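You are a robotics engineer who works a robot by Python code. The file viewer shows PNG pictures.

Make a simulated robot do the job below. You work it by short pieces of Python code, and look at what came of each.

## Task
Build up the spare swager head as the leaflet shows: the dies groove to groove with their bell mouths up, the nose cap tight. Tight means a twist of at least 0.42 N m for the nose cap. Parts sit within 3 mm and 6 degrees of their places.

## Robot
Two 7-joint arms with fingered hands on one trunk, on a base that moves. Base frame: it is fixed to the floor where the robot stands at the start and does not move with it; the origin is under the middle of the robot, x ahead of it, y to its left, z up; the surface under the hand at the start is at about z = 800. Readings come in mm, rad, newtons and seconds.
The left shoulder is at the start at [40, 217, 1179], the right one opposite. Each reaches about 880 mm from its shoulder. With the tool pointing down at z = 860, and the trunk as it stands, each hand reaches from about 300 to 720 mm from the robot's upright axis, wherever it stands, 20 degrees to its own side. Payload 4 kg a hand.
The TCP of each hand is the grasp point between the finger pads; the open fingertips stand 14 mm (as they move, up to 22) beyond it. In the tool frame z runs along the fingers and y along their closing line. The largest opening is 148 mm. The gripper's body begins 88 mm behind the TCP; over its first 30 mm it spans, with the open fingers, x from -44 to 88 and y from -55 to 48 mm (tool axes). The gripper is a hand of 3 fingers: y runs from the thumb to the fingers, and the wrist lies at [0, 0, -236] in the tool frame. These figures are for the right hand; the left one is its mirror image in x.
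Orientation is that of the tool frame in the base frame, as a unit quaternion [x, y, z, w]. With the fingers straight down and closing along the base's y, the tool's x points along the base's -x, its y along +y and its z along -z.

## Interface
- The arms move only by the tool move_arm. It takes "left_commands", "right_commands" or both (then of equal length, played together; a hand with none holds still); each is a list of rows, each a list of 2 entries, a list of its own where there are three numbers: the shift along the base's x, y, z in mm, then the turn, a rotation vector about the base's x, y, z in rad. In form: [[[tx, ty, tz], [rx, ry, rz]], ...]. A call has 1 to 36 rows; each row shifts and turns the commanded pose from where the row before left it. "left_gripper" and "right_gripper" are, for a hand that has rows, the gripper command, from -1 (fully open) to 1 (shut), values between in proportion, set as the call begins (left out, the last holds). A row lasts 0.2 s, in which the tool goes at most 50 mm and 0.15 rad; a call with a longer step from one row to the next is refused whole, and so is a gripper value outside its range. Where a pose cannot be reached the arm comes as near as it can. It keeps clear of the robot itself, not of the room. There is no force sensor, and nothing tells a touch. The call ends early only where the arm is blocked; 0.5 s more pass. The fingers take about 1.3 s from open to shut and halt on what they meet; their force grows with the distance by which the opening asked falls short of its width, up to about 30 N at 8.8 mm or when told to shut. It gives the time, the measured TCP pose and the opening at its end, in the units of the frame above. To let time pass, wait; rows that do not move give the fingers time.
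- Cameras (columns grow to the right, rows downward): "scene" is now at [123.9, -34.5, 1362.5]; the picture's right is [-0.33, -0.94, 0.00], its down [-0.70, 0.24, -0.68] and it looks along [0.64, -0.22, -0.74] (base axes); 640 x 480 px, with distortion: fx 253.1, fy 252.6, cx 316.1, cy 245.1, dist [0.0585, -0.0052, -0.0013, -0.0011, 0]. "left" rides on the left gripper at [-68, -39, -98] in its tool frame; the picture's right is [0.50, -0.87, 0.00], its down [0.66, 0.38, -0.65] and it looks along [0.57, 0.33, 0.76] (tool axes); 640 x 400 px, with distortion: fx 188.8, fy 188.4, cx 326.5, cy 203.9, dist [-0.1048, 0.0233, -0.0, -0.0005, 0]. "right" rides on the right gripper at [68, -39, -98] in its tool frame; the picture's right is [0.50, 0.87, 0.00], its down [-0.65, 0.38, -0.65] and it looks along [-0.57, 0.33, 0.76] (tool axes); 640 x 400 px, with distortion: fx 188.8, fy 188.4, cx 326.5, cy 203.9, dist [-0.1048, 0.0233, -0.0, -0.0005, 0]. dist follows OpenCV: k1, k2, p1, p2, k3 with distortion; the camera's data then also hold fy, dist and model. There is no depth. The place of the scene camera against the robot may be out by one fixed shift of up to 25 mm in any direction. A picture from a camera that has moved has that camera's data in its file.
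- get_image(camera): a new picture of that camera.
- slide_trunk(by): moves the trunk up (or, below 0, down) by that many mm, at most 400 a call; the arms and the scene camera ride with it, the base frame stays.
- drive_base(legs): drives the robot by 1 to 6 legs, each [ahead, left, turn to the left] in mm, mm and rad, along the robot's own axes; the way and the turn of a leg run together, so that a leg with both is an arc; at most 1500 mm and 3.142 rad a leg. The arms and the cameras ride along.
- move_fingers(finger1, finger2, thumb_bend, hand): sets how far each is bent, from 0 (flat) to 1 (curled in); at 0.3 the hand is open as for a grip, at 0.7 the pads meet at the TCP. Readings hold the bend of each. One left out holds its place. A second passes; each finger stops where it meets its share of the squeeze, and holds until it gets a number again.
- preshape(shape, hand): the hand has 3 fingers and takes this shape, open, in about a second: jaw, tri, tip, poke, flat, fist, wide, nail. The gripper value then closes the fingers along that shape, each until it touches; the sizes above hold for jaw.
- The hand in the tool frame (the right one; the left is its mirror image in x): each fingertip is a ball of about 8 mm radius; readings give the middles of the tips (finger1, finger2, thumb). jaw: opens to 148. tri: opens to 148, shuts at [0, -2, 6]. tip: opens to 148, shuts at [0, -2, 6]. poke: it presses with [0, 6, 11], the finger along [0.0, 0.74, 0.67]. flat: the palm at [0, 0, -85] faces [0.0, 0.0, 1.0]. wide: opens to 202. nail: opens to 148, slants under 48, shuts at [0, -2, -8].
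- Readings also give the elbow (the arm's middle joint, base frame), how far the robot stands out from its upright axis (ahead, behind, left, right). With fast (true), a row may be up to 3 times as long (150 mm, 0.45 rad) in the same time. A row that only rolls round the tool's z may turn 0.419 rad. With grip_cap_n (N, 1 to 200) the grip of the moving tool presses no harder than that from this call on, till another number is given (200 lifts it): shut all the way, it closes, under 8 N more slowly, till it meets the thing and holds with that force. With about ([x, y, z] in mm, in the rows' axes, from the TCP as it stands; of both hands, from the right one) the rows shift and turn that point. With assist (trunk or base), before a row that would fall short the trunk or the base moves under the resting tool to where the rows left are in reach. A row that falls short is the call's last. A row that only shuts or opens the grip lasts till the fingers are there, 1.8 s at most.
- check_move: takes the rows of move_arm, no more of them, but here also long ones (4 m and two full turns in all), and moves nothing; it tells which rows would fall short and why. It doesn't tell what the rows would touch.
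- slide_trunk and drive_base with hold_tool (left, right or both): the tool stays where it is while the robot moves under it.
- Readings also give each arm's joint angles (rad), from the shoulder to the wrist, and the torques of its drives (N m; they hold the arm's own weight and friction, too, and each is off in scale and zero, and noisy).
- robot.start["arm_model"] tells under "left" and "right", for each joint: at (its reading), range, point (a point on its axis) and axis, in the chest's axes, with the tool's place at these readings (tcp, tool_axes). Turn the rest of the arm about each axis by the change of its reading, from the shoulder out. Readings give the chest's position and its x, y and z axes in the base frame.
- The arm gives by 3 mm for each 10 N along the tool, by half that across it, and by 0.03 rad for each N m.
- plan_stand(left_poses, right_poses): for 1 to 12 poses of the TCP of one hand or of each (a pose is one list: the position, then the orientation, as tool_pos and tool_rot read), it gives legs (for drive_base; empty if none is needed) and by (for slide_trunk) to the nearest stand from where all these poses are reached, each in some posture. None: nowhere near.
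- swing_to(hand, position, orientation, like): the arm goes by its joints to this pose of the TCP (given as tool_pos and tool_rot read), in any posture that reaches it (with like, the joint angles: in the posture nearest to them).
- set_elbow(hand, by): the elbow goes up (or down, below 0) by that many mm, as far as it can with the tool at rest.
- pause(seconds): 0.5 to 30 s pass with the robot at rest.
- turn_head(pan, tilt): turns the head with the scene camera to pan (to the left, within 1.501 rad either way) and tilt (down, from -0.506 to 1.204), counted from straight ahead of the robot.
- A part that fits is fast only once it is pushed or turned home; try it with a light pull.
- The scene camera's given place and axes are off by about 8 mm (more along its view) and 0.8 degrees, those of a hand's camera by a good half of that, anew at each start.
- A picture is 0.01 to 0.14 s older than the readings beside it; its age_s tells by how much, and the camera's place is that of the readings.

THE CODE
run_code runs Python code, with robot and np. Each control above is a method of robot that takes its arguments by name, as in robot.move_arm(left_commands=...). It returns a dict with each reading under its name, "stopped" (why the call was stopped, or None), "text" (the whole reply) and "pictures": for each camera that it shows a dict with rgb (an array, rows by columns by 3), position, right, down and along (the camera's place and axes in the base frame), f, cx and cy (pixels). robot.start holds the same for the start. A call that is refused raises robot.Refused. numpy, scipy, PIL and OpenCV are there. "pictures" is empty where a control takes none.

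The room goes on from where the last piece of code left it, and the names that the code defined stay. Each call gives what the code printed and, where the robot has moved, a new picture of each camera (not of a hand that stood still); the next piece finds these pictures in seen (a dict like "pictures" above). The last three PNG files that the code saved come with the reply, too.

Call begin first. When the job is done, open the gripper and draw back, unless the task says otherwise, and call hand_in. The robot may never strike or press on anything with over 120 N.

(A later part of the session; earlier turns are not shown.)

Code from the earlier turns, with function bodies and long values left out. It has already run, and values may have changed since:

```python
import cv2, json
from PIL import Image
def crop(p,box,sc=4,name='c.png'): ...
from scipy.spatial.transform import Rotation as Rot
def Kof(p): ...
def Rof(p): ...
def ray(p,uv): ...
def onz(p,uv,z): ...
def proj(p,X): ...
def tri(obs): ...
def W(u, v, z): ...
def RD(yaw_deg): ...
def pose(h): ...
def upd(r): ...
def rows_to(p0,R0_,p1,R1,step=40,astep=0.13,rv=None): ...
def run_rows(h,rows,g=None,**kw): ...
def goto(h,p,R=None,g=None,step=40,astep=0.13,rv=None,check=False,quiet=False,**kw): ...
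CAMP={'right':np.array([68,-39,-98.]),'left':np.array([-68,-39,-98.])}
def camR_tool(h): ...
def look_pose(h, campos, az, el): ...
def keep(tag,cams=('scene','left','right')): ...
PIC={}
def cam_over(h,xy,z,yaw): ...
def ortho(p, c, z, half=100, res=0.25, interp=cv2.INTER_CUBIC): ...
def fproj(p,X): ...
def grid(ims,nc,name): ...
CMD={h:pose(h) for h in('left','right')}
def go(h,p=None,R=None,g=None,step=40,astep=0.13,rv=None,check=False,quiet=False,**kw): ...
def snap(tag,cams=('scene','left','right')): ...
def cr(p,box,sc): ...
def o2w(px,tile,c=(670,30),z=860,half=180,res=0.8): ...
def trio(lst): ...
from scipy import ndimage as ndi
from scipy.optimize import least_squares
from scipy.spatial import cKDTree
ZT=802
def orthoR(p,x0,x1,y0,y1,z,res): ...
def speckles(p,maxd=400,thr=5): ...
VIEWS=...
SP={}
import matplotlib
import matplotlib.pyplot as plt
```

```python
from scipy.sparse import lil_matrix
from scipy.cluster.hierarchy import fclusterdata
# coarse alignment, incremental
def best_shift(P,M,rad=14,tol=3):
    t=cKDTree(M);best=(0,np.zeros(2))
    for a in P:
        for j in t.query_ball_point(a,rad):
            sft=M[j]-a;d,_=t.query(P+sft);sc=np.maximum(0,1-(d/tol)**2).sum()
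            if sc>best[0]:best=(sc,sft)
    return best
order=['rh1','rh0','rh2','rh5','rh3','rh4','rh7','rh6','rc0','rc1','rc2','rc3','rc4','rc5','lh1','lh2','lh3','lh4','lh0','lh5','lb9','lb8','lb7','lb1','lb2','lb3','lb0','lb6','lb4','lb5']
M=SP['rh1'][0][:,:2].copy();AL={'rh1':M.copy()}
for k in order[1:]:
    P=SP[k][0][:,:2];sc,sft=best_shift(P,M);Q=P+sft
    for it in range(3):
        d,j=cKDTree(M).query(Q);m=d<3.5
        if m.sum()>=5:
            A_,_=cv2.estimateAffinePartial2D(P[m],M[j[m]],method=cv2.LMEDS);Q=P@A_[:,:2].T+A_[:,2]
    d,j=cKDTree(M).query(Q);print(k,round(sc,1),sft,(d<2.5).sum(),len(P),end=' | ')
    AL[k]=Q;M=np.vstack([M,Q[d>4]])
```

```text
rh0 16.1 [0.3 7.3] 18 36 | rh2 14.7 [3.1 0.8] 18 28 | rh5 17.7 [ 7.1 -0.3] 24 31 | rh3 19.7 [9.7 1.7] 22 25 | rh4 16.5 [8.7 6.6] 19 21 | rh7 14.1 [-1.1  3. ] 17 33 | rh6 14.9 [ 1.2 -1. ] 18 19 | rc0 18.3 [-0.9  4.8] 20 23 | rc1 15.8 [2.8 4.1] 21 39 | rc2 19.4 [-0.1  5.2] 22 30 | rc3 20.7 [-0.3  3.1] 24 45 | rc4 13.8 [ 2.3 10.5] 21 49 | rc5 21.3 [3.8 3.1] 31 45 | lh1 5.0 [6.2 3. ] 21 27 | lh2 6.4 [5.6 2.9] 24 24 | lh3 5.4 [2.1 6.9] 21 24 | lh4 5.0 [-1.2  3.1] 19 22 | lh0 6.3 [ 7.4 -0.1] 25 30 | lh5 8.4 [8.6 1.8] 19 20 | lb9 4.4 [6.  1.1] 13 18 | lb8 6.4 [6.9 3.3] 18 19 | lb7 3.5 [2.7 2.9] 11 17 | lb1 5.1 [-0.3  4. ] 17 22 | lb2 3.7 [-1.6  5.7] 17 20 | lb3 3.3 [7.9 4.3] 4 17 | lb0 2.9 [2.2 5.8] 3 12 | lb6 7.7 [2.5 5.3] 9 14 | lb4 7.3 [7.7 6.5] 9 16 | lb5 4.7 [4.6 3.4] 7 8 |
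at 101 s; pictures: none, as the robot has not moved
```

```python
allp=np.vstack([AL[k] for k in order]);who=sum([[(k,i) for i in range(len(AL[k]))] for k in order],[])
lab=fclusterdata(allp,3.5,criterion='distance',method='average')
camof=dict(VIEWS)
tracks=[]
for l in np.unique(lab):
    idx=np.nonzero(lab==l)[0]
    if len(idx)>=3: tracks.append((allp[idx].mean(0),[who[i] for i in idx]))
print(len(tracks),sum(len(t[1]) for t in tracks))
OB={k:([],[]) for k in order}
for j,(c,ws) in enumerate(tracks):
    for k,i in ws: OB[k][0].append(j);OB[k][1].append(SP[k][1][i])
def withpose(p,t,Rm):
    q=dict(p);q['position']=t;q['right'],q['down'],q['along']=Rm.T;return q
CRT={h:Rot.from_matrix(camR_tool(h)).as_matrix() for h in('left','right')}
def nominal(p,src):
    h=p['cam']
    if src=='cam': return np.array(p['position']),Rot.from_matrix(Rof(p)).as_matrix()
    if src=='tool': t,R=p[h+'_pos'],p[h+'_rot']
    if src=='cmd':
        if h+'_cmd' not in p: return nominal(p,'cam')
        t,R=p[h+'_cmd']
    return t+R.apply(CAMP[h]),R.as_matrix()@CRT[h]
def ba(src,sp=1.0,sa=0.2):
    N=len(order);L=len(tracks)
    nom=[nominal(PIC[k][camof[k]],src) for k in order]
    def unpack(x):
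        he={'right':x[0:6],'left':x[6:12]};return he,x[12],x[13:16],x[16:16+6*N].reshape(N,6),x[16+6*N:].reshape(L,2)
    def cam(i,he,lo,E):
        k=order[i];h=camof[k];t,R=nom[i]
        return withpose(PIC[k][h],t+R@he[h][:3]+E[i,:3]+(lo if h=='left' else 0),Rot.from_rotvec(np.radians(E[i,3:])).as_matrix()@R@Rot.from_rotvec(np.radians(he[h][3:])).as_matrix())
    def f(x):
        he,z,lo,E,P=unpack(x);res=[]
        for i,k in enumerate(order):
            j=OB[k][0];res.append(((fproj(cam(i,he,lo,E),np.c_[P[j],np.full(len(j),z)])-np.array(OB[k][1]))/0.35).ravel())
        res.append((E/np.array([sp]*3+[sa]*3)).ravel());res.append(x[:12]/np.array(([5]*3+[.6]*3)*2));res.append(lo/2)
        return np.concatenate(res)
    x0=np.r_[np.zeros(12),ZT,0,0,0,np.zeros(6*N),np.array([t[0] for t in tracks]).ravel()]
    nr=len(f(x0));Sx=lil_matrix((nr,len(x0)));a=0
    for i,k in enumerate(order):
        for j in OB[k][0]:
            Sx[a:a+2,:16]=1;Sx[a:a+2,16+6*i:22+6*i]=1;Sx[a:a+2,16+6*N+2*j:18+6*N+2*j]=1;a+=2
    nob=a
    for i in range(6*N):Sx[a+i,16+i]=1
    Sx[a+6*N:,:16]=1
    o=least_squares(f,x0,jac_sparsity=Sx,loss='soft_l1',x_scale='jac',max_nfev=60,tr_options=dict(atol=1e-10,btol=1e-10))
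    he,z,lo,E,P=unpack(o.x)
    print(src,'cost',o.cost,'med px',np.median(np.abs(o.fun[:nob]))*.35,'z',z,'lo',lo);
    for h in he:print(h,np.round(he[h],2).tolist())
    print('E std',np.round(E.std(0),2).tolist())
    return dict(he=he,z=z,lo=lo,E=E,P=P,cams={k:cam(i,he,lo,E) for i,k in enumerate(order)})
import time;t0=time.time()
Bc=ba('cam');print(time.time()-t0)
Bt=ba('tool');print(time.time()-t0)
```

```text
60 563
cam cost 171.55658787500096 med px 0.08867461019891466 z 801.8060221628302 lo [-0.2  0.6 -0.2]
right [3.26, -3.46, -7.49, -0.41, -0.18, 0.34]
left [1.85, 0.96, 3.39, 0.25, -0.17, 0.24]
E std [0.42, 0.4, 0.49, 0.07, 0.05, 0.06]
6.237432956695557
tool cost 175.1289204059674 med px 0.09103038534406238 z 802.7254647691333 lo [ 0.2  0.  -0.2]
right [3.19, -3.6, -7.74, -0.32, -0.22, 0.43]
left [1.49, 0.8, 2.78, 0.16, -0.16, 0.28]
E std [0.5, 0.46, 0.52, 0.06, 0.08, 0.06]
12.138875007629395
at 101 s; pictures: none, as the robot has not moved
```

```python
HE={h:(Bc['he'][h]+Bt['he'][h])/2 for h in('left','right')}
CAMS=Bc['cams'];LM=np.c_[Bc['P'],np.full(len(Bc['P']),Bc['z'])];ZT=Bc['z']
def sample(img,uv):
    sh=uv.shape[:-1];m=uv.reshape(-1,1,2).astype(np.float32)
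    out=np.concatenate([cv2.remap(img,m[i:i+30000,:,0],m[i:i+30000,:,1],cv2.INTER_CUBIC,borderMode=cv2.BORDER_REPLICATE) for i in range(0,len(m),30000)])
    return out.reshape(*sh,-1)
def edges(p,X,T,w=3,thr=8,pol=None):
    img=p.get('_f')
    if img is None: img=p['_f']=p['rgb'].astype(np.float32)
    uv=fproj(p,X);t=fproj(p,X+0.5*T)-uv;t/=np.linalg.norm(t,axis=1)[:,None]+1e-9;n=np.c_[-t[:,1],t[:,0]]
    ss=np.arange(-w-1,w+1.01,0.25)
    pr=sum(sample(img,uv[:,None]+ss[None,:,None]*n[:,None]+a*t[:,None]) for a in(-0.7,0,0.7))/3
    g=ndi.gaussian_filter1d(pr,2.0,axis=1,order=1)*4
    gm=np.linalg.norm(g,axis=-1)
    if pol is not None:
        gm=np.where((g.sum(-1)*pol[:,None]>0)|(pol[:,None]==0),gm,0)
    gw=gm*np.exp(-0.5*(ss/(1.2*w))**2)[None];gw[:,:4]=0;gw[:,-4:]=0
    k=np.clip(gw.argmax(1),1,len(ss)-2);i=np.arange(len(k))
    a,b,c=gm[i,k-1],gm[i,k],gm[i,k+1]
    off=ss[k]+0.25*np.clip(0.5*(a-c)/np.minimum(a-2*b+c,-1e-6),-1,1)
    ok=(b>thr)&(b>=a-0.5)&(b>=c-0.5)&(uv[:,0]>3)&(uv[:,0]<636)&(uv[:,1]>3)&(uv[:,1]<p['rgb'].shape[0]-4)
    return uv+off[:,None]*n,n,ok
def circ(c,r,z,n,a0=0,a1=2*np.pi):
    a=a0+(a1-a0)*(np.arange(n)+0.5)/n
    return np.c_[c[0]+r*np.cos(a),c[1]+r*np.sin(a),np.full(n,z)],np.c_[-np.sin(a),np.cos(a),np.zeros(n)]
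def seg(a,b,n,m=0.1):
    a=np.array(a,float);b=np.array(b,float);t=np.linspace(m,1-m,n)[:,None]
    return a+t*(b-a),np.tile((b-a)/np.linalg.norm(b-a),(n,1))
def cat(l): return np.vstack([a for a,b in l]),np.vstack([b for a,b in l])
HN=['cx','cy','zg','Rg','zs','Rs','zb','Rh','rh','a0','zt','Rt','w','b']
def hmodel(m):
    cx,cy,zg,Rg,zs,Rs,zb,Rh,rh,a0,zt,Rt,w,b=m;c=(cx,cy);l=[circ(c,Rg,zg,60),circ(c,Rs,zs,60)]
    for i in range(6):
        a=np.radians(a0+60*i);l.append(circ((cx+Rh*np.cos(a),cy+Rh*np.sin(a)),rh,zb,16))
    b=np.radians(b);e=np.array([np.cos(b),np.sin(b),0]);n=np.array([-e[1],e[0],0]);C=np.array([cx,cy,zt]);hl=np.sqrt(Rt**2-w**2);da=np.arcsin(w/Rt)+0.08
    for sg in(1,-1):
        l.append(seg(C+sg*w*n-hl*e,C+sg*w*n+hl*e,16));o=b+(0 if sg>0 else np.pi)
        l.append(circ(c,Rt,zt,20,o+da,o+np.pi-da))
    return cat(l)
def hvis(m,p,X):
    o=np.array(p['position']);vis=np.ones(len(X),bool);low=X[:,2]<m[10]-1
    for f in np.linspace(0.1,1,10):
        z=X[:,2]+(m[10]-X[:,2])*f;Y=X+(o-X)*((z-X[:,2])/(o[2]-X[:,2]))[:,None]
        vis&=~(low&(np.hypot(Y[:,0]-m[0],Y[:,1]-m[1])<m[11]+1.5))
    d=X[:60,:2]-m[:2];vis[:60]&=((o[:2]-X[:60,:2])*d).sum(1)<0
    return vis
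def fit(model,m0,views,vis=None,ws=(5,4,3,2,2),free=None,prior=None,thr=8,verbose=True):
    m=np.array(m0,float);free=np.arange(len(m)) if free is None else np.array(free)
    for w in ws:
        X,T=model(m);ms=[]
        for p in views:
            uv,n,ok=edges(p,X,T,w,thr)
            if vis is not None: ok&=vis(m,p,X)
            ms.append((uv,n,ok))
        def f(x):
            mm=m.copy();mm[free]=x;X,_=model(mm)
            r_=[((fproj(p,X[ok])-uv[ok])*n[ok]).sum(1) for p,(uv,n,ok) in zip(views,ms)]
            if prior is not None: r_.append(0.4*(mm-np.array(m0))/np.array(prior))
            return np.concatenate(r_)
        o=least_squares(f,m[free],loss='cauchy',f_scale=0.2*w);m[free]=o.x
    if verbose: print('n',len(o.fun),'med',np.round(np.median(np.abs(o.fun)),2))
    return m
def overlay(p,X,box=None,sc=4,col=(255,0,0),gamma=1,pad=12):
    uv=fproj(p,X)
    if box is None:
        c=(uv.min(0)+uv.max(0))/2;h=(uv.max(0)-uv.min(0)).max()/2+pad;box=(int(c[0]-h),int(c[1]-h),int(c[0]-h)+int(2*h),int(c[1]-h)+int(2*h));sc=sc/(box[2]-box[0]) if sc>50 else sc
    im=Image.fromarray((255*(p['rgb']/255.)**gamma).astype(np.uint8)).crop(box);sz=(int(round(im.width*sc)),int(round(im.height*sc)))
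    im=np.array(im.resize(sz,Image.BICUBIC))
    for u in uv: cv2.circle(im,(int(((u[0]-box[0]+.5)*sc-.5)*8),int(((u[1]-box[1]+.5)*sc-.5)*8)),9,col,-1,cv2.LINE_AA,3)
    return im
grid([ortho(CAMS[k],(575,-259),838,100,0.5) for k in('rh1','rh3','rh4','lh4')]+[ortho(CAMS[k],(575,-259),865,100,0.5) for k in('rh1','rh3','rh4','lh4')],4,'a.png')
```

```text
at 101 s; pictures: a.png
```

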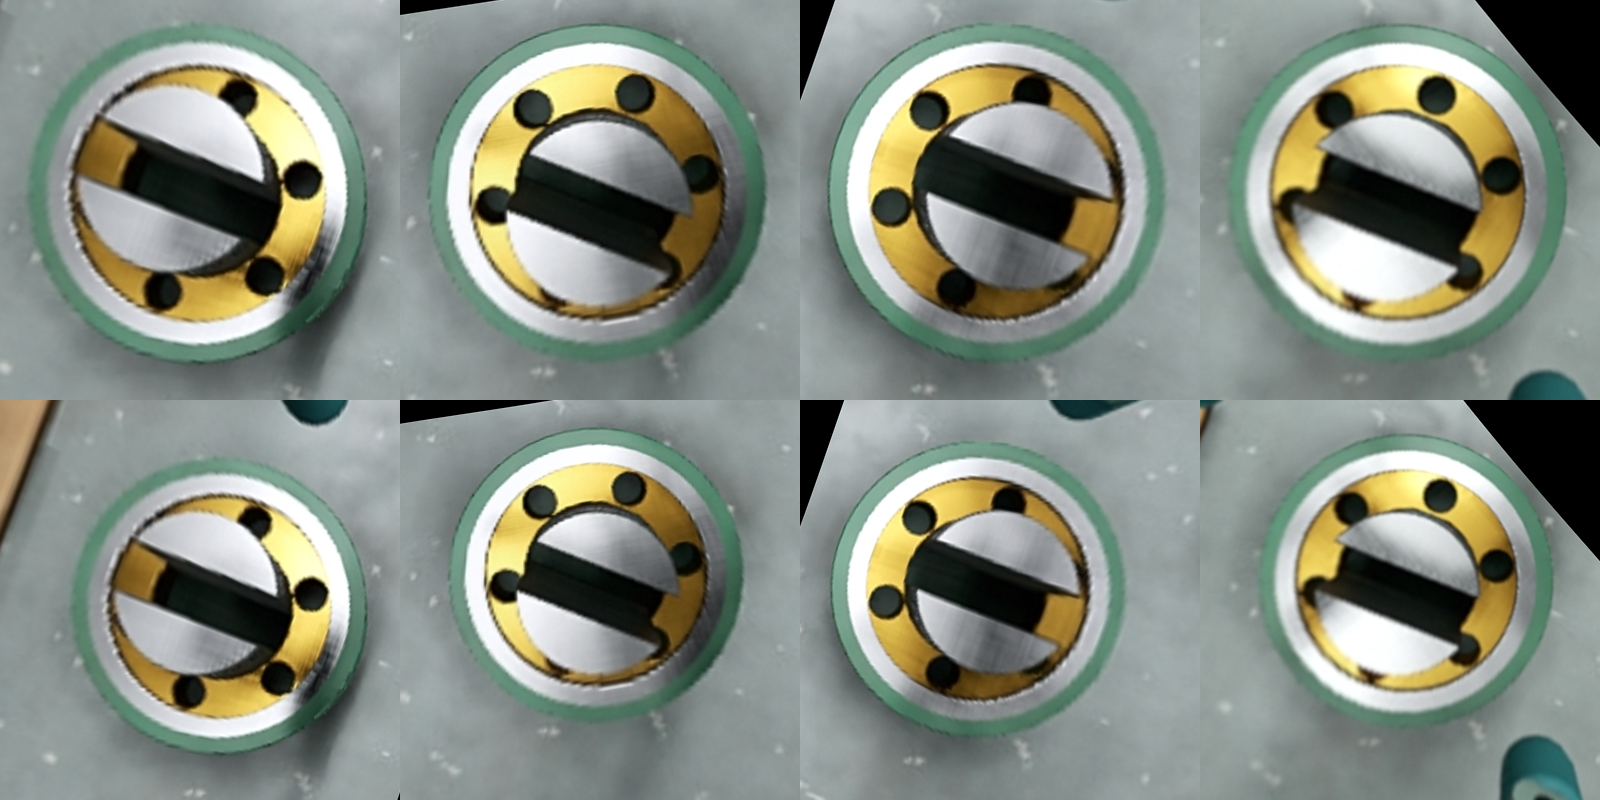

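```python
HV=[CAMS[k] for k in ['rh0','rh1','rh2','rh3','rh4','rh5','rh6','rh7','lh0','lh1','lh2','lh3','lh4']]
m0=[578.5,-258,838,84,838,75,836,53,9.3,-21,870,40,12.5,70]
HM=fit(hmodel,m0,HV,hvis)
print(dict(zip(HN,np.round(HM,2).tolist())))
X,T=hmodel(HM)
grid([overlay(CAMS[k],X[hvis(HM,CAMS[k],X)],sc=600) for k in('rh1','rh3','lh2','lh3')],2,'a.png')
```

```text
n 2894 med 0.21
{'cx': 578.4, 'cy': -257.56, 'zg': 839.13, 'Rg': 83.65, 'zs': 838.16, 'Rs': 75.04, 'zb': 833.22, 'Rh': 52.87, 'rh': 9.99, 'a0': -21.52, 'zt': 865.63, 'Rt': 40.34, 'w': 13.17, 'b': 68.53}
at 101 s; pictures: a.png
```

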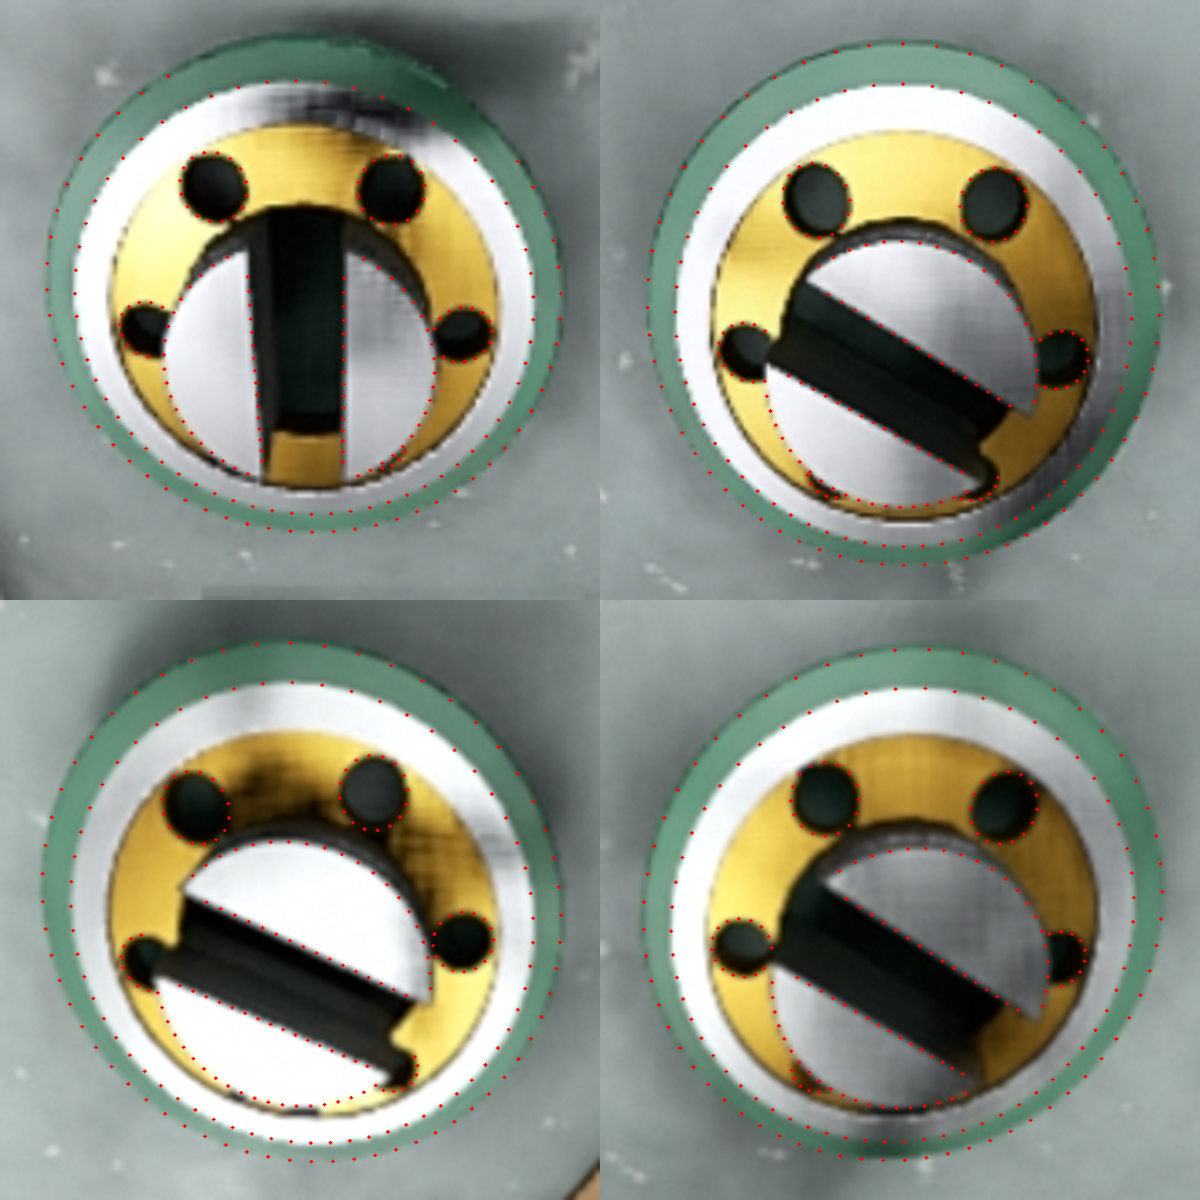

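```python
def cal(p,src='mix'):
    h=p['cam']
    t1,R1=nominal(p,'cam');t2,R2=nominal(p,'tool')
    t=(t1+t2)/2;R=Rot.from_matrix([R1,R2]).mean().as_matrix()
    return withpose(p,t+R@HE[h][:3],R@Rot.from_rotvec(np.radians(HE[h][3:])).as_matrix())
LB=[CAMS['lb%d'%i] for i in range(10)]
def rmodel(m): return circ(m[:2],m[3],m[2],24)
def rvis(m,p,X): return np.ones(len(X),bool)
print(onz(LB[0],fproj(PIC['lb0']['left'],o2w((324,150),0))[0],838),onz(LB[0],fproj(PIC['lb0']['left'],o2w((341,216),0))[0],838),onz(LB[0],fproj(PIC['lb0']['left'],o2w((368,175),0))[0],838),onz(LB[0],fproj(PIC['lb0']['left'],o2w((118,277),0))[0],838))
ROL=[]
for px in [(294,350),(341,216),(324,150),(368,175),(144,145),(118,277)]:
    c=onz(LB[0],fproj(PIC['lb0']['left'],o2w(px,0))[0],838)
    m=fit(rmodel,[c[0],c[1],838,8.5],LB,rvis,ws=(4,3,2,2));print(np.round(m,2).tolist());ROL.append(m)
def G(im,g=0.6): return (255*(im/255.)**g).astype(np.uint8)
ims=[G(ortho(LB[i],(635,48),868,25,0.15)) for i in(1,3,6,8)]+[G(ortho(LB[i],(631,-22),868,25,0.15)) for i in(0,6,7,8)]
ims+=[ortho(LB[i],(763,42),868,25,0.15) for i in(0,2,3,6)]+[ortho(LB[i],(662,145),868,25,0.15) for i in(4,5,6,7)]
grid(ims,4,'a.png')
```

```text
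[729.1 -49.3 838. ] [671.7 -63.7 838. ] [707.1 -87.4 838. ] [620.  130.1 838. ]
n 197 med 0.27
[556.49, -22.11, 840.48, 9.08]
n 196 med 0.22
[671.61, -63.16, 840.45, 8.89]
n 171 med 0.25
[729.97, -49.24, 840.01, 8.85]
n 155 med 0.23
[709.12, -87.34, 841.01, 8.89]
n 159 med 0.27
[735.06, 106.27, 840.26, 8.97]
n 161 med 0.27
[619.61, 131.5, 840.54, 8.8]
at 101 s; pictures: a.png
```

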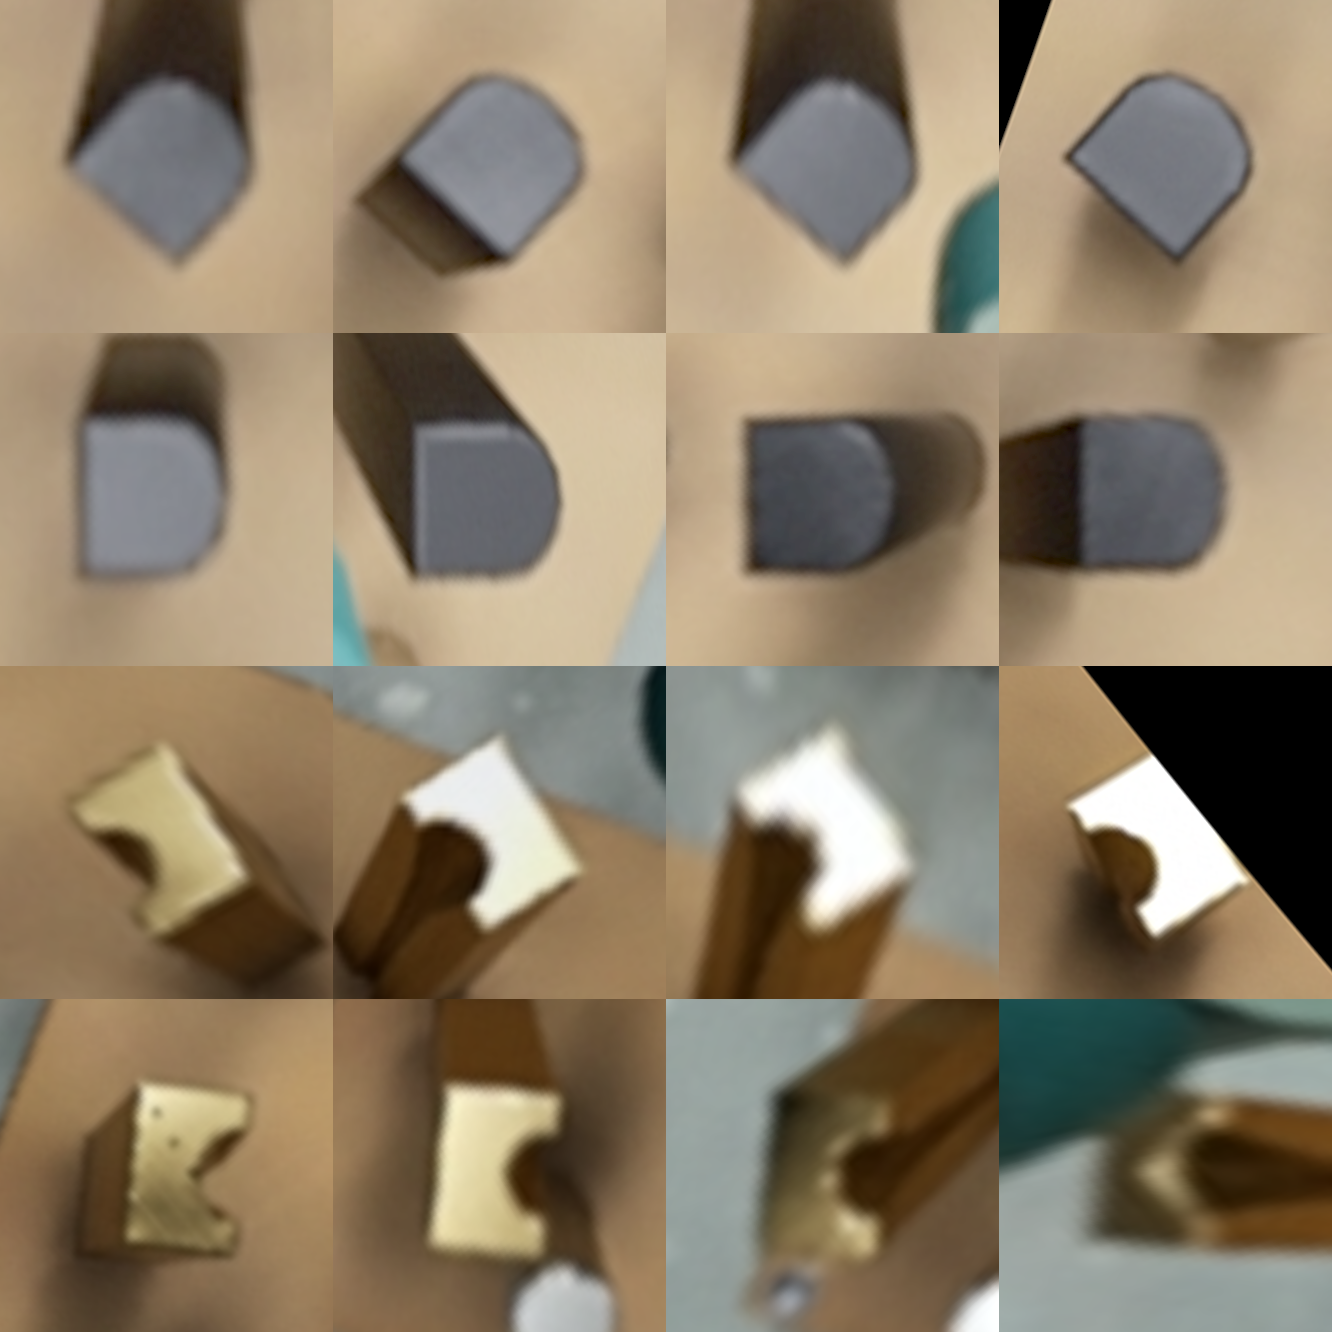

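```python
go('left',(560,-150,980),RD(160))
TIP={}
for b in [0,0.15,0.3,0.45,0.55,0.6,0.63,0.66,0.69]:
    r=upd(robot.move_fingers(finger1=b,finger2=b,thumb_bend=min(b,0.55),hand='left'))
    TIP[b]=np.array(r['left_fingertips']);print(b,r['left_bend'],r['left_fingertips'],r['left_gripper_width'])
r=upd(robot.move_fingers(finger1=0.62,finger2=0.62,thumb_bend=0.3,hand='left'));print(r['text'])
```

```text
left at [ 558.5 -151.6  979.4] err [-1.5 -1.6 -0.6] ang [0.1 0.3 0.3] w 147.9 q7 2.171
0 [0.02, 0.02, 0.01] [[-96.8, 56.1, -13.5], [97.1, 56.4, -12.8], [-0.6, -110.4, -13.6]] 178.6
0.15 [0.14, 0.14, 0.05] [[-86.2, 50.4, -2.9], [86.0, 49.4, -3.5], [0.1, -99.2, -3.6]] 157.4
0.3 [0.3, 0.3, 0.27] [[-71.4, 40.7, 5.3], [70.9, 41.6, 6.2], [-0.1, -82.2, 6.4]] 127.1
0.45 [0.45, 0.45, 0.41] [[-48.2, 28.7, 6.2], [48.7, 27.2, 5.7], [0.3, -55.5, 7.8]] 81.3
0.55 [0.55, 0.55, 0.55] [[-31.6, 18.3, 6.3], [32.7, 18.1, 6.6], [0.4, -36.2, 6.6]] 48.2
0.6 [0.6, 0.6, 0.55] [[-23.0, 12.4, 6.2], [22.5, 12.7, 6.4], [0.4, -36.2, 6.6]] 39.5
0.63 [0.63, 0.63, 0.55] [[-17.3, 9.6, 6.1], [18.1, 10.4, 6.4], [0.4, -36.2, 6.6]] 34.6
0.66 [0.66, 0.66, 0.55] [[-13.4, 8.0, 6.4], [13.2, 7.8, 5.9], [0.4, -36.2, 6.6]] 30.9
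0.69 [0.69, 0.69, 0.55] [[-7.7, 5.0, 4.7], [8.2, 5.0, 6.5], [0.4, -36.2, 6.6]] 26.8
t: 112.5
left_tool_pos: [558.1, -151.7, 979.6]
left_tool_rot: [0.985, -0.171, -0.003, -0.001]
left_gripper_width: 80.7
left_shape: fingers
left_bend: [0.62, 0.62, 0.32]
left_fingertips: [[-20.2, 10.2, 5.9], [19.9, 10.9, 5.7], [-0.6, -81.3, 5.6]]
left_joint angles: [1.569, 0.349, -1.379, 1.707, -2.318, 2.192, 2.171]
left_joint torques: [18.99, -0.13, 5.83, 2.4, -0.17, -0.04, 0.05]
left_elbow: [564.6, 124.5, 1164.7]
right_tool_pos: [446.7, -520.4, 999.5]
right_tool_rot: [0.001, 1.0, -0.002, -0.001]
right_gripper_width: 146.9
right_shape: jaw
right_bend: [0.3, 0.3, 0.3]
right_fingertips: [[71.2, 41.0, 5.2], [-70.7, 41.2, 6.0], [0.5, -81.3, 6.2]]
right_joint angles: [1.876, 0.923, -1.784, 1.663, -2.021, 1.936, 1.309]
right_joint torques: [20.71, -3.05, 10.4, -0.38, 0.05, -0.03, 0.04]
right_elbow: [172.4, -586.3, 1227.9]
trunk travel left (down, up): [-332.0, 174.0]
robot x, y, heading: [86.0, -32.9, -0.357]
stands out: [573.0, 276.0, 377.0, 565.0]
chest position: [91.8, -34.6, 1159.7]
chest axes: [[0.9371, -0.3491, -0.0048], [0.3491, 0.9371, 0.0012], [0.0041, -0.0028, 1.0]]
head pan, tilt: [0.051, 0.852]
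at 113 s; pictures: scene, left
```

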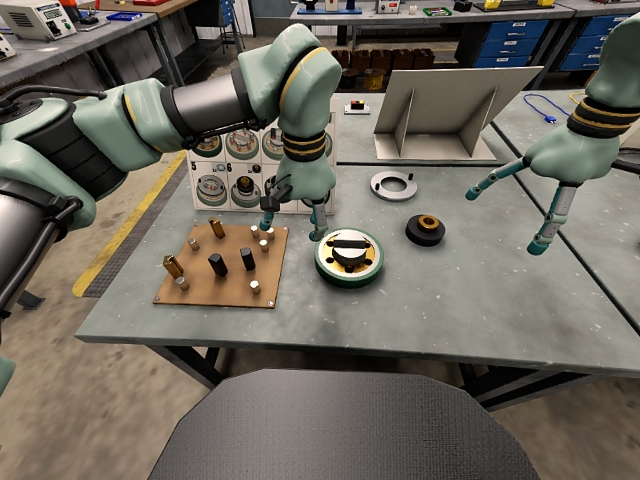

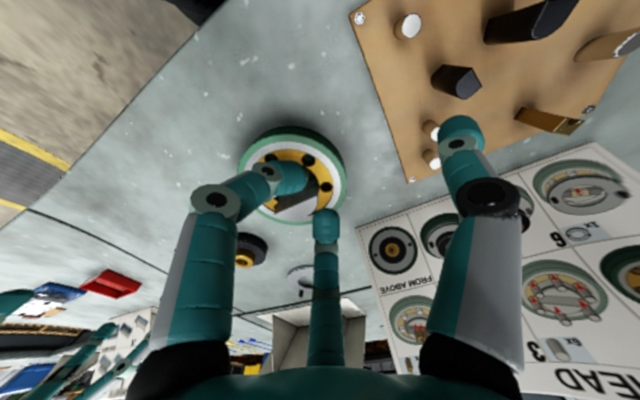

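```python
go('right',(450,-520,1000),g=1)
p,R=look_pose('right',[450,-530,950],50,-20)
print(p)
go('right',p,R)
go('left',(578,-230,900),RD(160))
d=snap('fg1')
crop(np.ascontiguousarray(d['right']['rgb'][::-1,::-1]),(120,100,380,330),4.5,'a.png')
```

```text
right at [ 447.3 -520.   998.7] err [-2.7  0.  -1.3] ang [-0.2  0.1 -0.1] w 0.0 q7 1.311
[ 524.9 -441.2  902.5]
right at [ 520.9 -440.5  901.8] err [-4.   0.7 -0.7] ang [-0.1 -0.1  0.1] w 0.0 q7 1.143
left at [ 575.3 -232.   899.8] err [-2.7 -2.  -0.2] ang [0.1 0.5 0.3] w 83.6 q7 2.14
at 122 s; pictures: scene, right, left, a.png
```

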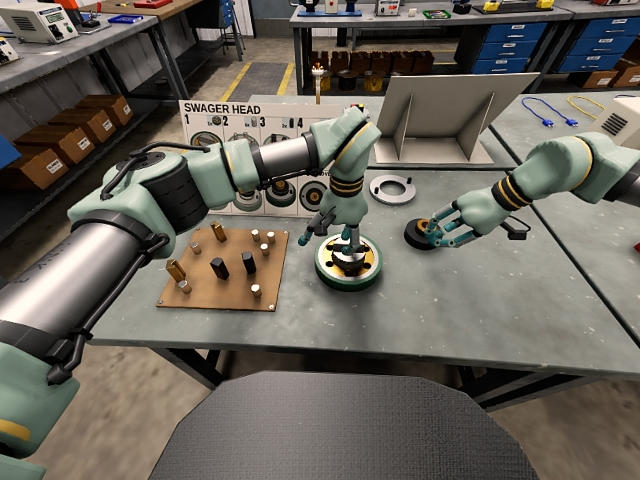

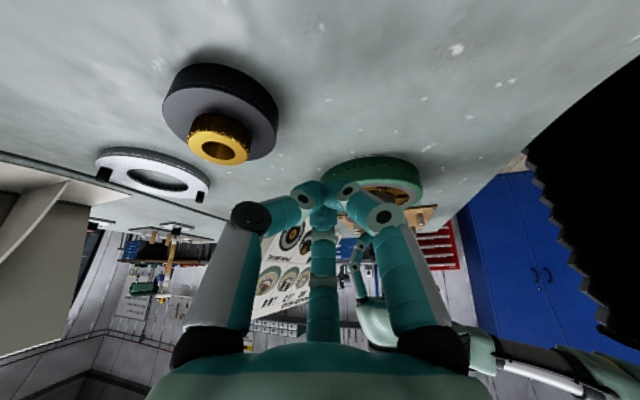

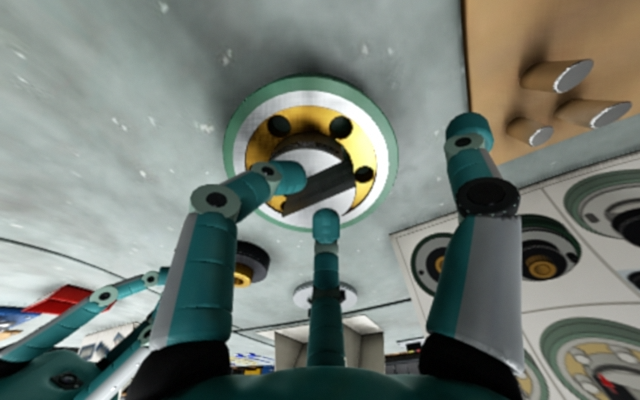

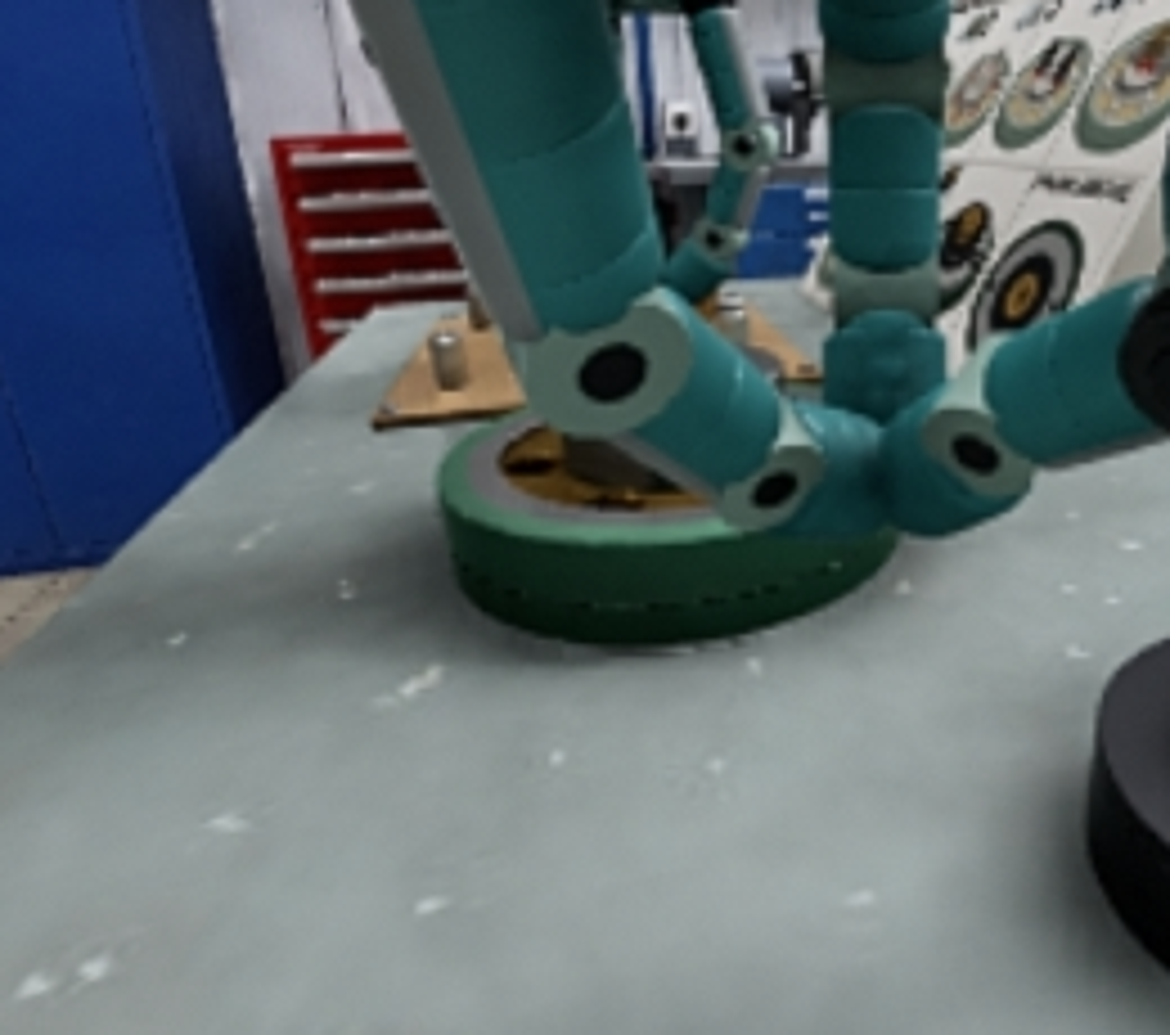

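```python
r=upd(robot.move_fingers(finger1=0.1,thumb_bend=0.1,hand='right'))
r=upd(robot.move_fingers(finger2=1.0,hand='right'));print(r['right_fingertips'],r['right_bend'])
p,R=look_pose('right',[480,-470,935],65,-12)
print(p)
go('right',p,R)
d=snap('fg2')
crop(np.ascontiguousarray(d['right']['rgb'][::-1,::-1]),(200,100,430,300),5,'a.png')
```

```text
[[90.6, 52.1, -7.7], [18.3, -10.8, -41.2], [-0.2, -106.0, -7.7]] [0.1, 0.98, 0.28]
[ 531.7 -359.9  904.2]
right at [ 530.6 -358.9  905. ] err [-1.1  1.   0.8] ang [-0.2  0.1 -0.3] w 168.8 q7 0.937
at 126 s; pictures: scene, right, a.png
```

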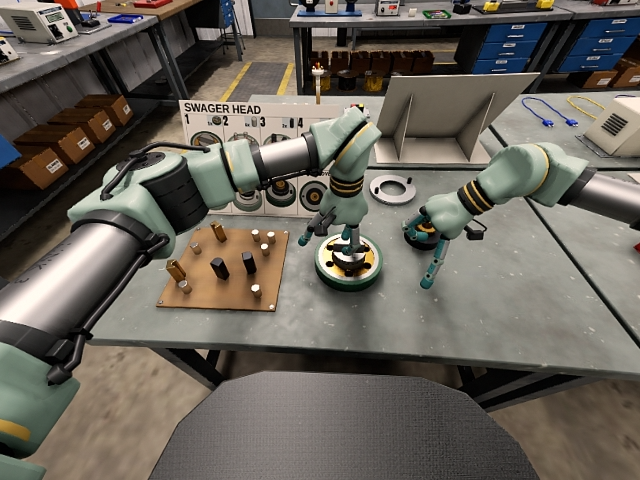

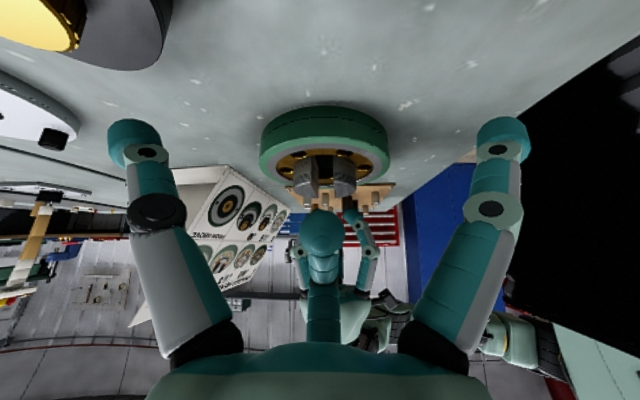

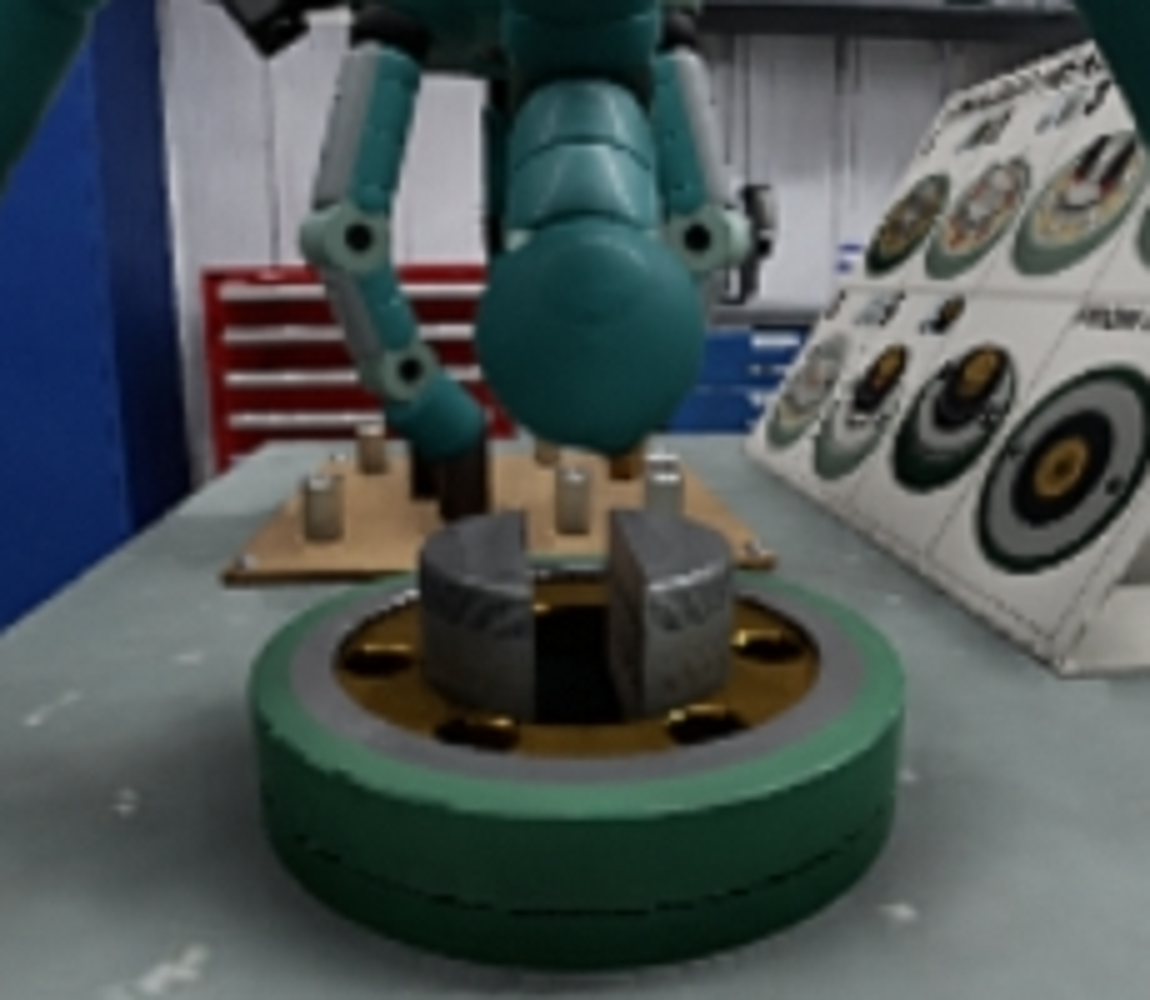

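```python
def Rf(b): return np.interp(b,[0,0.15,0.3,0.45,0.55,0.6,0.63,0.66,0.69,0.7],[111,99,82,55.7,36.5,26,20.5,15.3,9.4,8])
def bendR(R): return float(np.interp(-R,-np.array([111,99,82,55.7,36.5,26,20.5,15.3,9.4,8]),[0,0.15,0.3,0.45,0.55,0.6,0.63,0.66,0.69,0.7]))
FD={'left':[(-.866,.5),(.866,.5),(0,-1)],'right':[(.866,.5),(-.866,.5),(0,-1)]}
def finger_pts(h,p,R,bends):
    out=[]
    for d,b in zip(FD[h],bends):
        r_=Rf(b);pl=np.array([(r_,6),(r_+17*min(1,(100-r_)/70),-8),(0.4*r_+44,-42),(40,-95)])
        for i in range(3):
            for t in np.linspace(0,1,6):
                q=pl[i]*(1-t)+pl[i+1]*t;out.append([d[0]*q[0],d[1]*q[0],q[1]])
    return p+R.apply(np.array(out))
OBST={'R%d'%i:(m[0],m[1],9,841) for i,m in enumerate(ROL)}
OBST.update(B0=(635,48,16,869),B1=(631,-22,16,869),D0=(763,42,15,869),D1=(662,145,15,869))
def clearance(h,p,R,bends,skip=()):
    P=finger_pts(h,p,R,bends);best=(1e9,None)
    for k,(x,y,r_,z) in OBST.items():
        if k in skip:continue
        dr=np.maximum(np.hypot(P[:,0]-x,P[:,1]-y)-r_,0);dz=np.maximum(P[:,2]-z,0)
        best=min(best,(float(np.hypot(dr,dz).min()-11),k))
    return best
GR=np.array([0,10.5,6.])
for i,m in enumerate(ROL):
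    print(i,[(y,round(clearance('left',np.array([m[0],m[1],833])-RD(y).apply(GR),RD(y),(.58,.58,.55),('R%d'%i,))[0])) for y in range(-110,200,20)])
def locate(p,housing=False,verbose=False,sp=0.6,sa=0.1,hv=None):
    q=cal(p);t0=q['position'];R0_=Rof(q)
    W_,uv=speckles(q,thr=3.5)
    if len(W_):
        d,j=cKDTree(LM[:,:2]).query(W_[:,:2]);ok=d<3.5;Pw=LM[j[ok]];uv=uv[ok]
    else: Pw=np.zeros((0,3));uv=np.zeros((0,2))
    mk=lambda x:withpose(q,t0+x[:3],Rot.from_rotvec(np.radians(x[3:])).as_matrix()@R0_)
    x=np.zeros(6)
    for w in((3,2,2) if housing else (2,)):
        if housing:
            X,T=hmodel(HM);c=mk(x);e,n,ok=edges(c,X,T,w);ok&=hvis(HM,c,X)
            if hv is not None: ok&=hv(c,X)
        def f(x):
            c=mk(x);r_=[(fproj(c,Pw)-uv).ravel()/0.25,x/np.array([sp]*3+[sa]*3)]
            if housing:r_.append(((fproj(c,X[ok])-e[ok])*n[ok]).sum(1)/0.5)
            return np.concatenate(r_)
        x=least_squares(f,x,loss='cauchy',f_scale=1.5).x
    if verbose:print('loc',p['cam'],'nsp',len(Pw),np.round(x,2).tolist())
    return mk(x)
def toolpose(c):
    h=c['cam'];Rn=Rof(c)@Rot.from_rotvec(np.radians(HE[h][3:])).as_matrix().T
    R=Rot.from_matrix(Rn@CRT[h].T);return c['position']-Rn@HE[h][:3]-R.apply(CAMP[h]),R
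```

```text
0 [(-110, 30), (-90, 39), (-70, 31), (-50, 14), (-30, 1), (-10, 1), (10, 13), (30, 28), (50, 21), (70, -1), (90, -11), (110, -1), (130, 11), (150, 20), (170, 13), (190, 1)]
1 [(-110, -2), (-90, 10), (-70, -4), (-50, -11), (-30, -11), (-10, -9), (10, 3), (30, 2), (50, -11), (70, -10), (90, -6), (110, -11), (130, -11), (150, -8), (170, -10), (190, 0)]
2 [(-110, -2), (-90, -6), (-70, -11), (-50, -3), (-30, -11), (-10, -5), (10, 6), (30, -1), (50, 0), (70, -11), (90, -8), (110, 4), (130, 16), (150, 7), (170, 0), (190, 3)]
3 [(-110, -11), (-90, -8), (-70, 4), (-50, 4), (-30, -8), (-10, -10), (10, 0), (30, -7), (50, -11), (70, -2), (90, 8), (110, -4), (130, -11), (150, -11), (170, -5), (190, 10)]
4 [(-110, -7), (-90, -4), (-70, 1), (-50, 16), (-30, 15), (-10, 8), (10, -10), (30, -11), (50, 5), (70, 25), (90, 21), (110, 6), (130, -4), (150, 2), (170, 17), (190, 34)]
5 [(-110, 0), (-90, 10), (-70, 21), (-50, 10), (-30, -3), (-10, -11), (10, -11), (30, -5), (50, 5), (70, 4), (90, -11), (110, -11), (130, -8), (150, 7), (170, 3), (190, -8)]
at 126 s; pictures: none, as the robot has not moved
```

```python
go('left',(578,-230,930))
upd(robot.move_fingers(finger1=0.58,finger2=0.58,thumb_bend=0.5,hand='left'))
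R=RD(8.5);m=ROL[0]
go('left',np.array([m[0],m[1],910])-R.apply(GR),R)
go('left',np.array([m[0],m[1],862])-R.apply(GR),R,step=20)
d=snap('r0h',['left']);c=locate(d['left'],verbose=True)
tp,tR=toolpose(c);print('true-cmd',tp-CMD['left'][0],np.degrees((tR*CMD['left'][1].inv()).as_rotvec()))
mm=fit(rmodel,m,[c],ws=(4,3,2),free=[0,1]);print(mm,mm-m)
print('in tool',tR.inv().apply(mm[:3]-tp))
X=np.vstack([rmodel(mm)[0],circ(mm,9,808,24)[0],tp+tR.apply(d['left']['left_tips'])])
Image.fromarray(overlay(c,X,sc=900,pad=30)).save('a.png')
```

```text
left at [ 576.1 -232.3  929.8] err [-1.9 -2.3 -0.2] ang [0.  0.2 0.3] w 83.6 q7 2.126
left at [555.  -35.4 916.4] err [-3.  -2.9  0.4] ang [ 0.2 -0.2  0.4] w 51.8 q7 -0.208
left at [555.8 -35.7 870.1] err [-2.2 -3.2  2.1] ang [ 0.4 -0.2  0.4] w 51.8 q7 -0.173
loc left nsp 5 [0.08, 0.62, -1.53, 0.05, 0.0, -0.01]
true-cmd [-1.6 -3.   0.4] [ 0.4 -0.1  0.5]
n 21 med 0.21
[556.1 -21.5 840.5   9.1] [-0.4  0.6  0.   0. ]
in tool [-1.8 13.6 28. ]
at 134 s; pictures: scene, left, a.png
```

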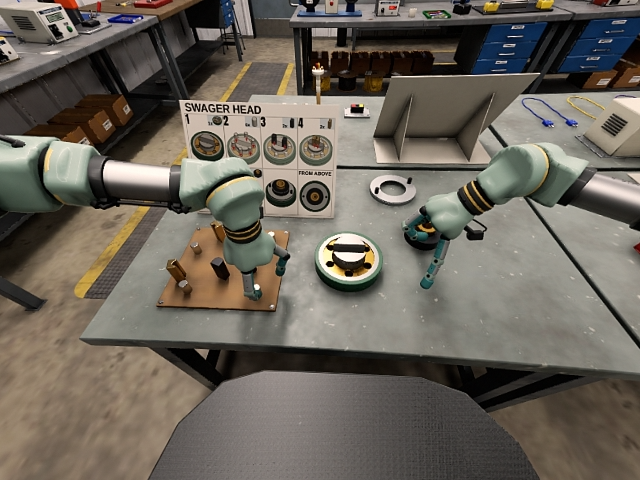

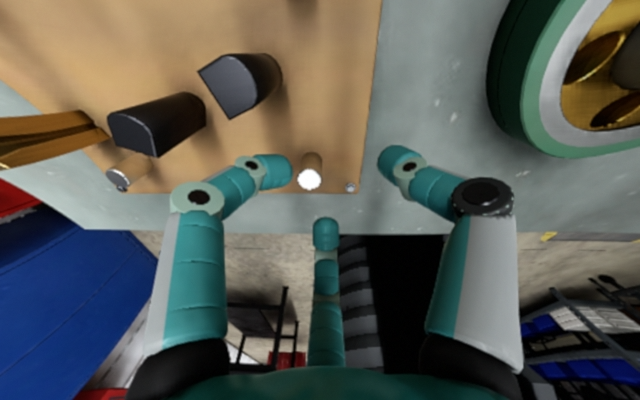

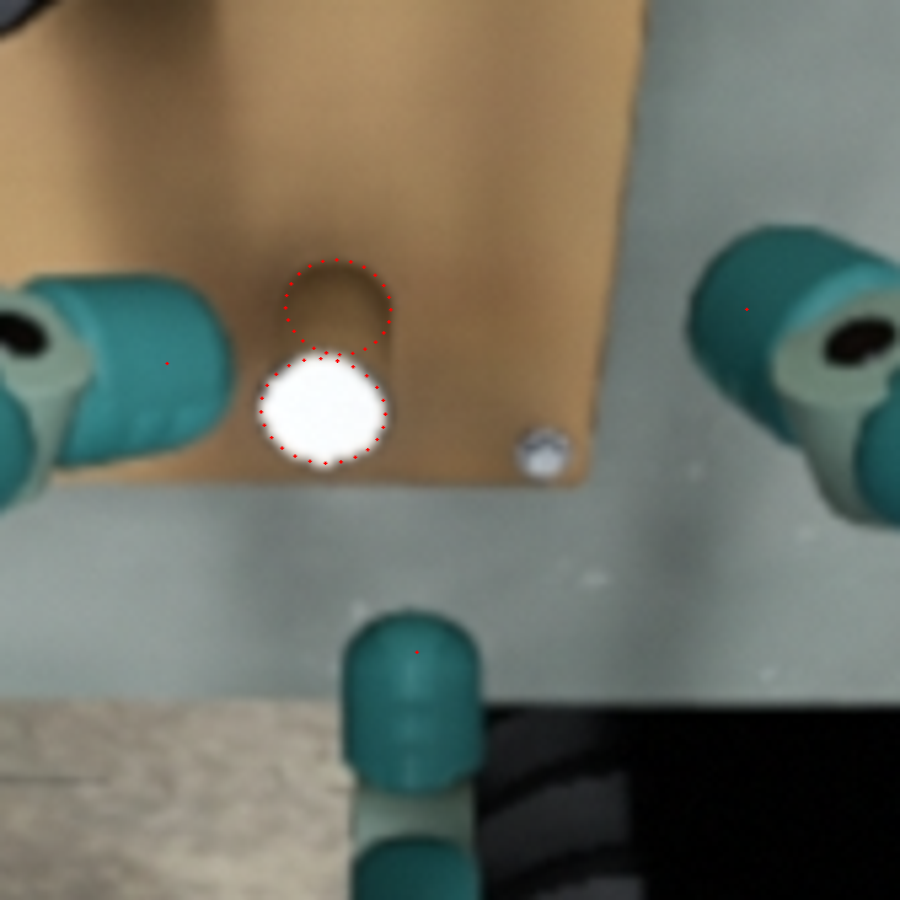

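```python
def sync(c,gain=0.6,again=0.5,verbose=True):
    h=c['cam'];tp,tR=toolpose(c);p,R=CMD[h];rv=(tR*R.inv()).as_rotvec()
    if verbose:print('true-cmd',np.round(tp-p,1),np.round(np.degrees(rv),2).tolist())
    CMD[h]=(p+gain*(tp-p),Rot.from_rotvec(again*rv)*R)
sync(c,1,0.8)
R=RD(8.5)
go('left',np.array([mm[0],mm[1],833.5])-R.apply(GR),R,step=12,grip_cap_n=8)
d=snap('r0g',['left']);c=locate(d['left'],verbose=True);sync(c)
tp,tR=toolpose(c)
mm=fit(rmodel,m,[c],ws=(4,3,2),free=[0,1]);print(mm,'in tool',tR.inv().apply(mm[:3]-tp))
r=upd(robot.move_fingers(finger1=0.68,finger2=0.68,hand='left'));print(r['left_bend'],r['left_fingertips'])
d=snap('r0c',['left']);c2=locate(d['left'],verbose=True)
X=np.vstack([rmodel(mm)[0],circ(mm,9,808,24)[0]])
grid([overlay(c,X,sc=600,pad=30),overlay(c2,X,sc=600,pad=30)],2,'a.png')
```

```text
true-cmd [-1.6 -3.   0.4] [0.39, -0.08, 0.5]
left at [556.6 -32.  839.2] err [-1.  -0.1 -0.3] ang [-0.1 -0.1 -0. ] w 51.8 q7 -0.169
loc left nsp 7 [-0.13, 1.04, -0.81, -0.0, 0.09, 0.02]
true-cmd [-1.1  0.4 -1.1] [-0.08, 0.05, -0.01]
n 21 med 0.3
[555.9 -21.8 840.5   9.1] in tool [-0.8  9.7 -2.1]
[0.61, 0.61, 0.5] [[-20.3, 12.0, 8.5], [19.5, 11.7, 8.0], [-0.4, -44.6, 6.4]]
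loc left nsp 9 [-0.21, 1.3, -1.02, -0.07, 0.09, 0.05]
at 136 s; pictures: scene, left, a.png
```

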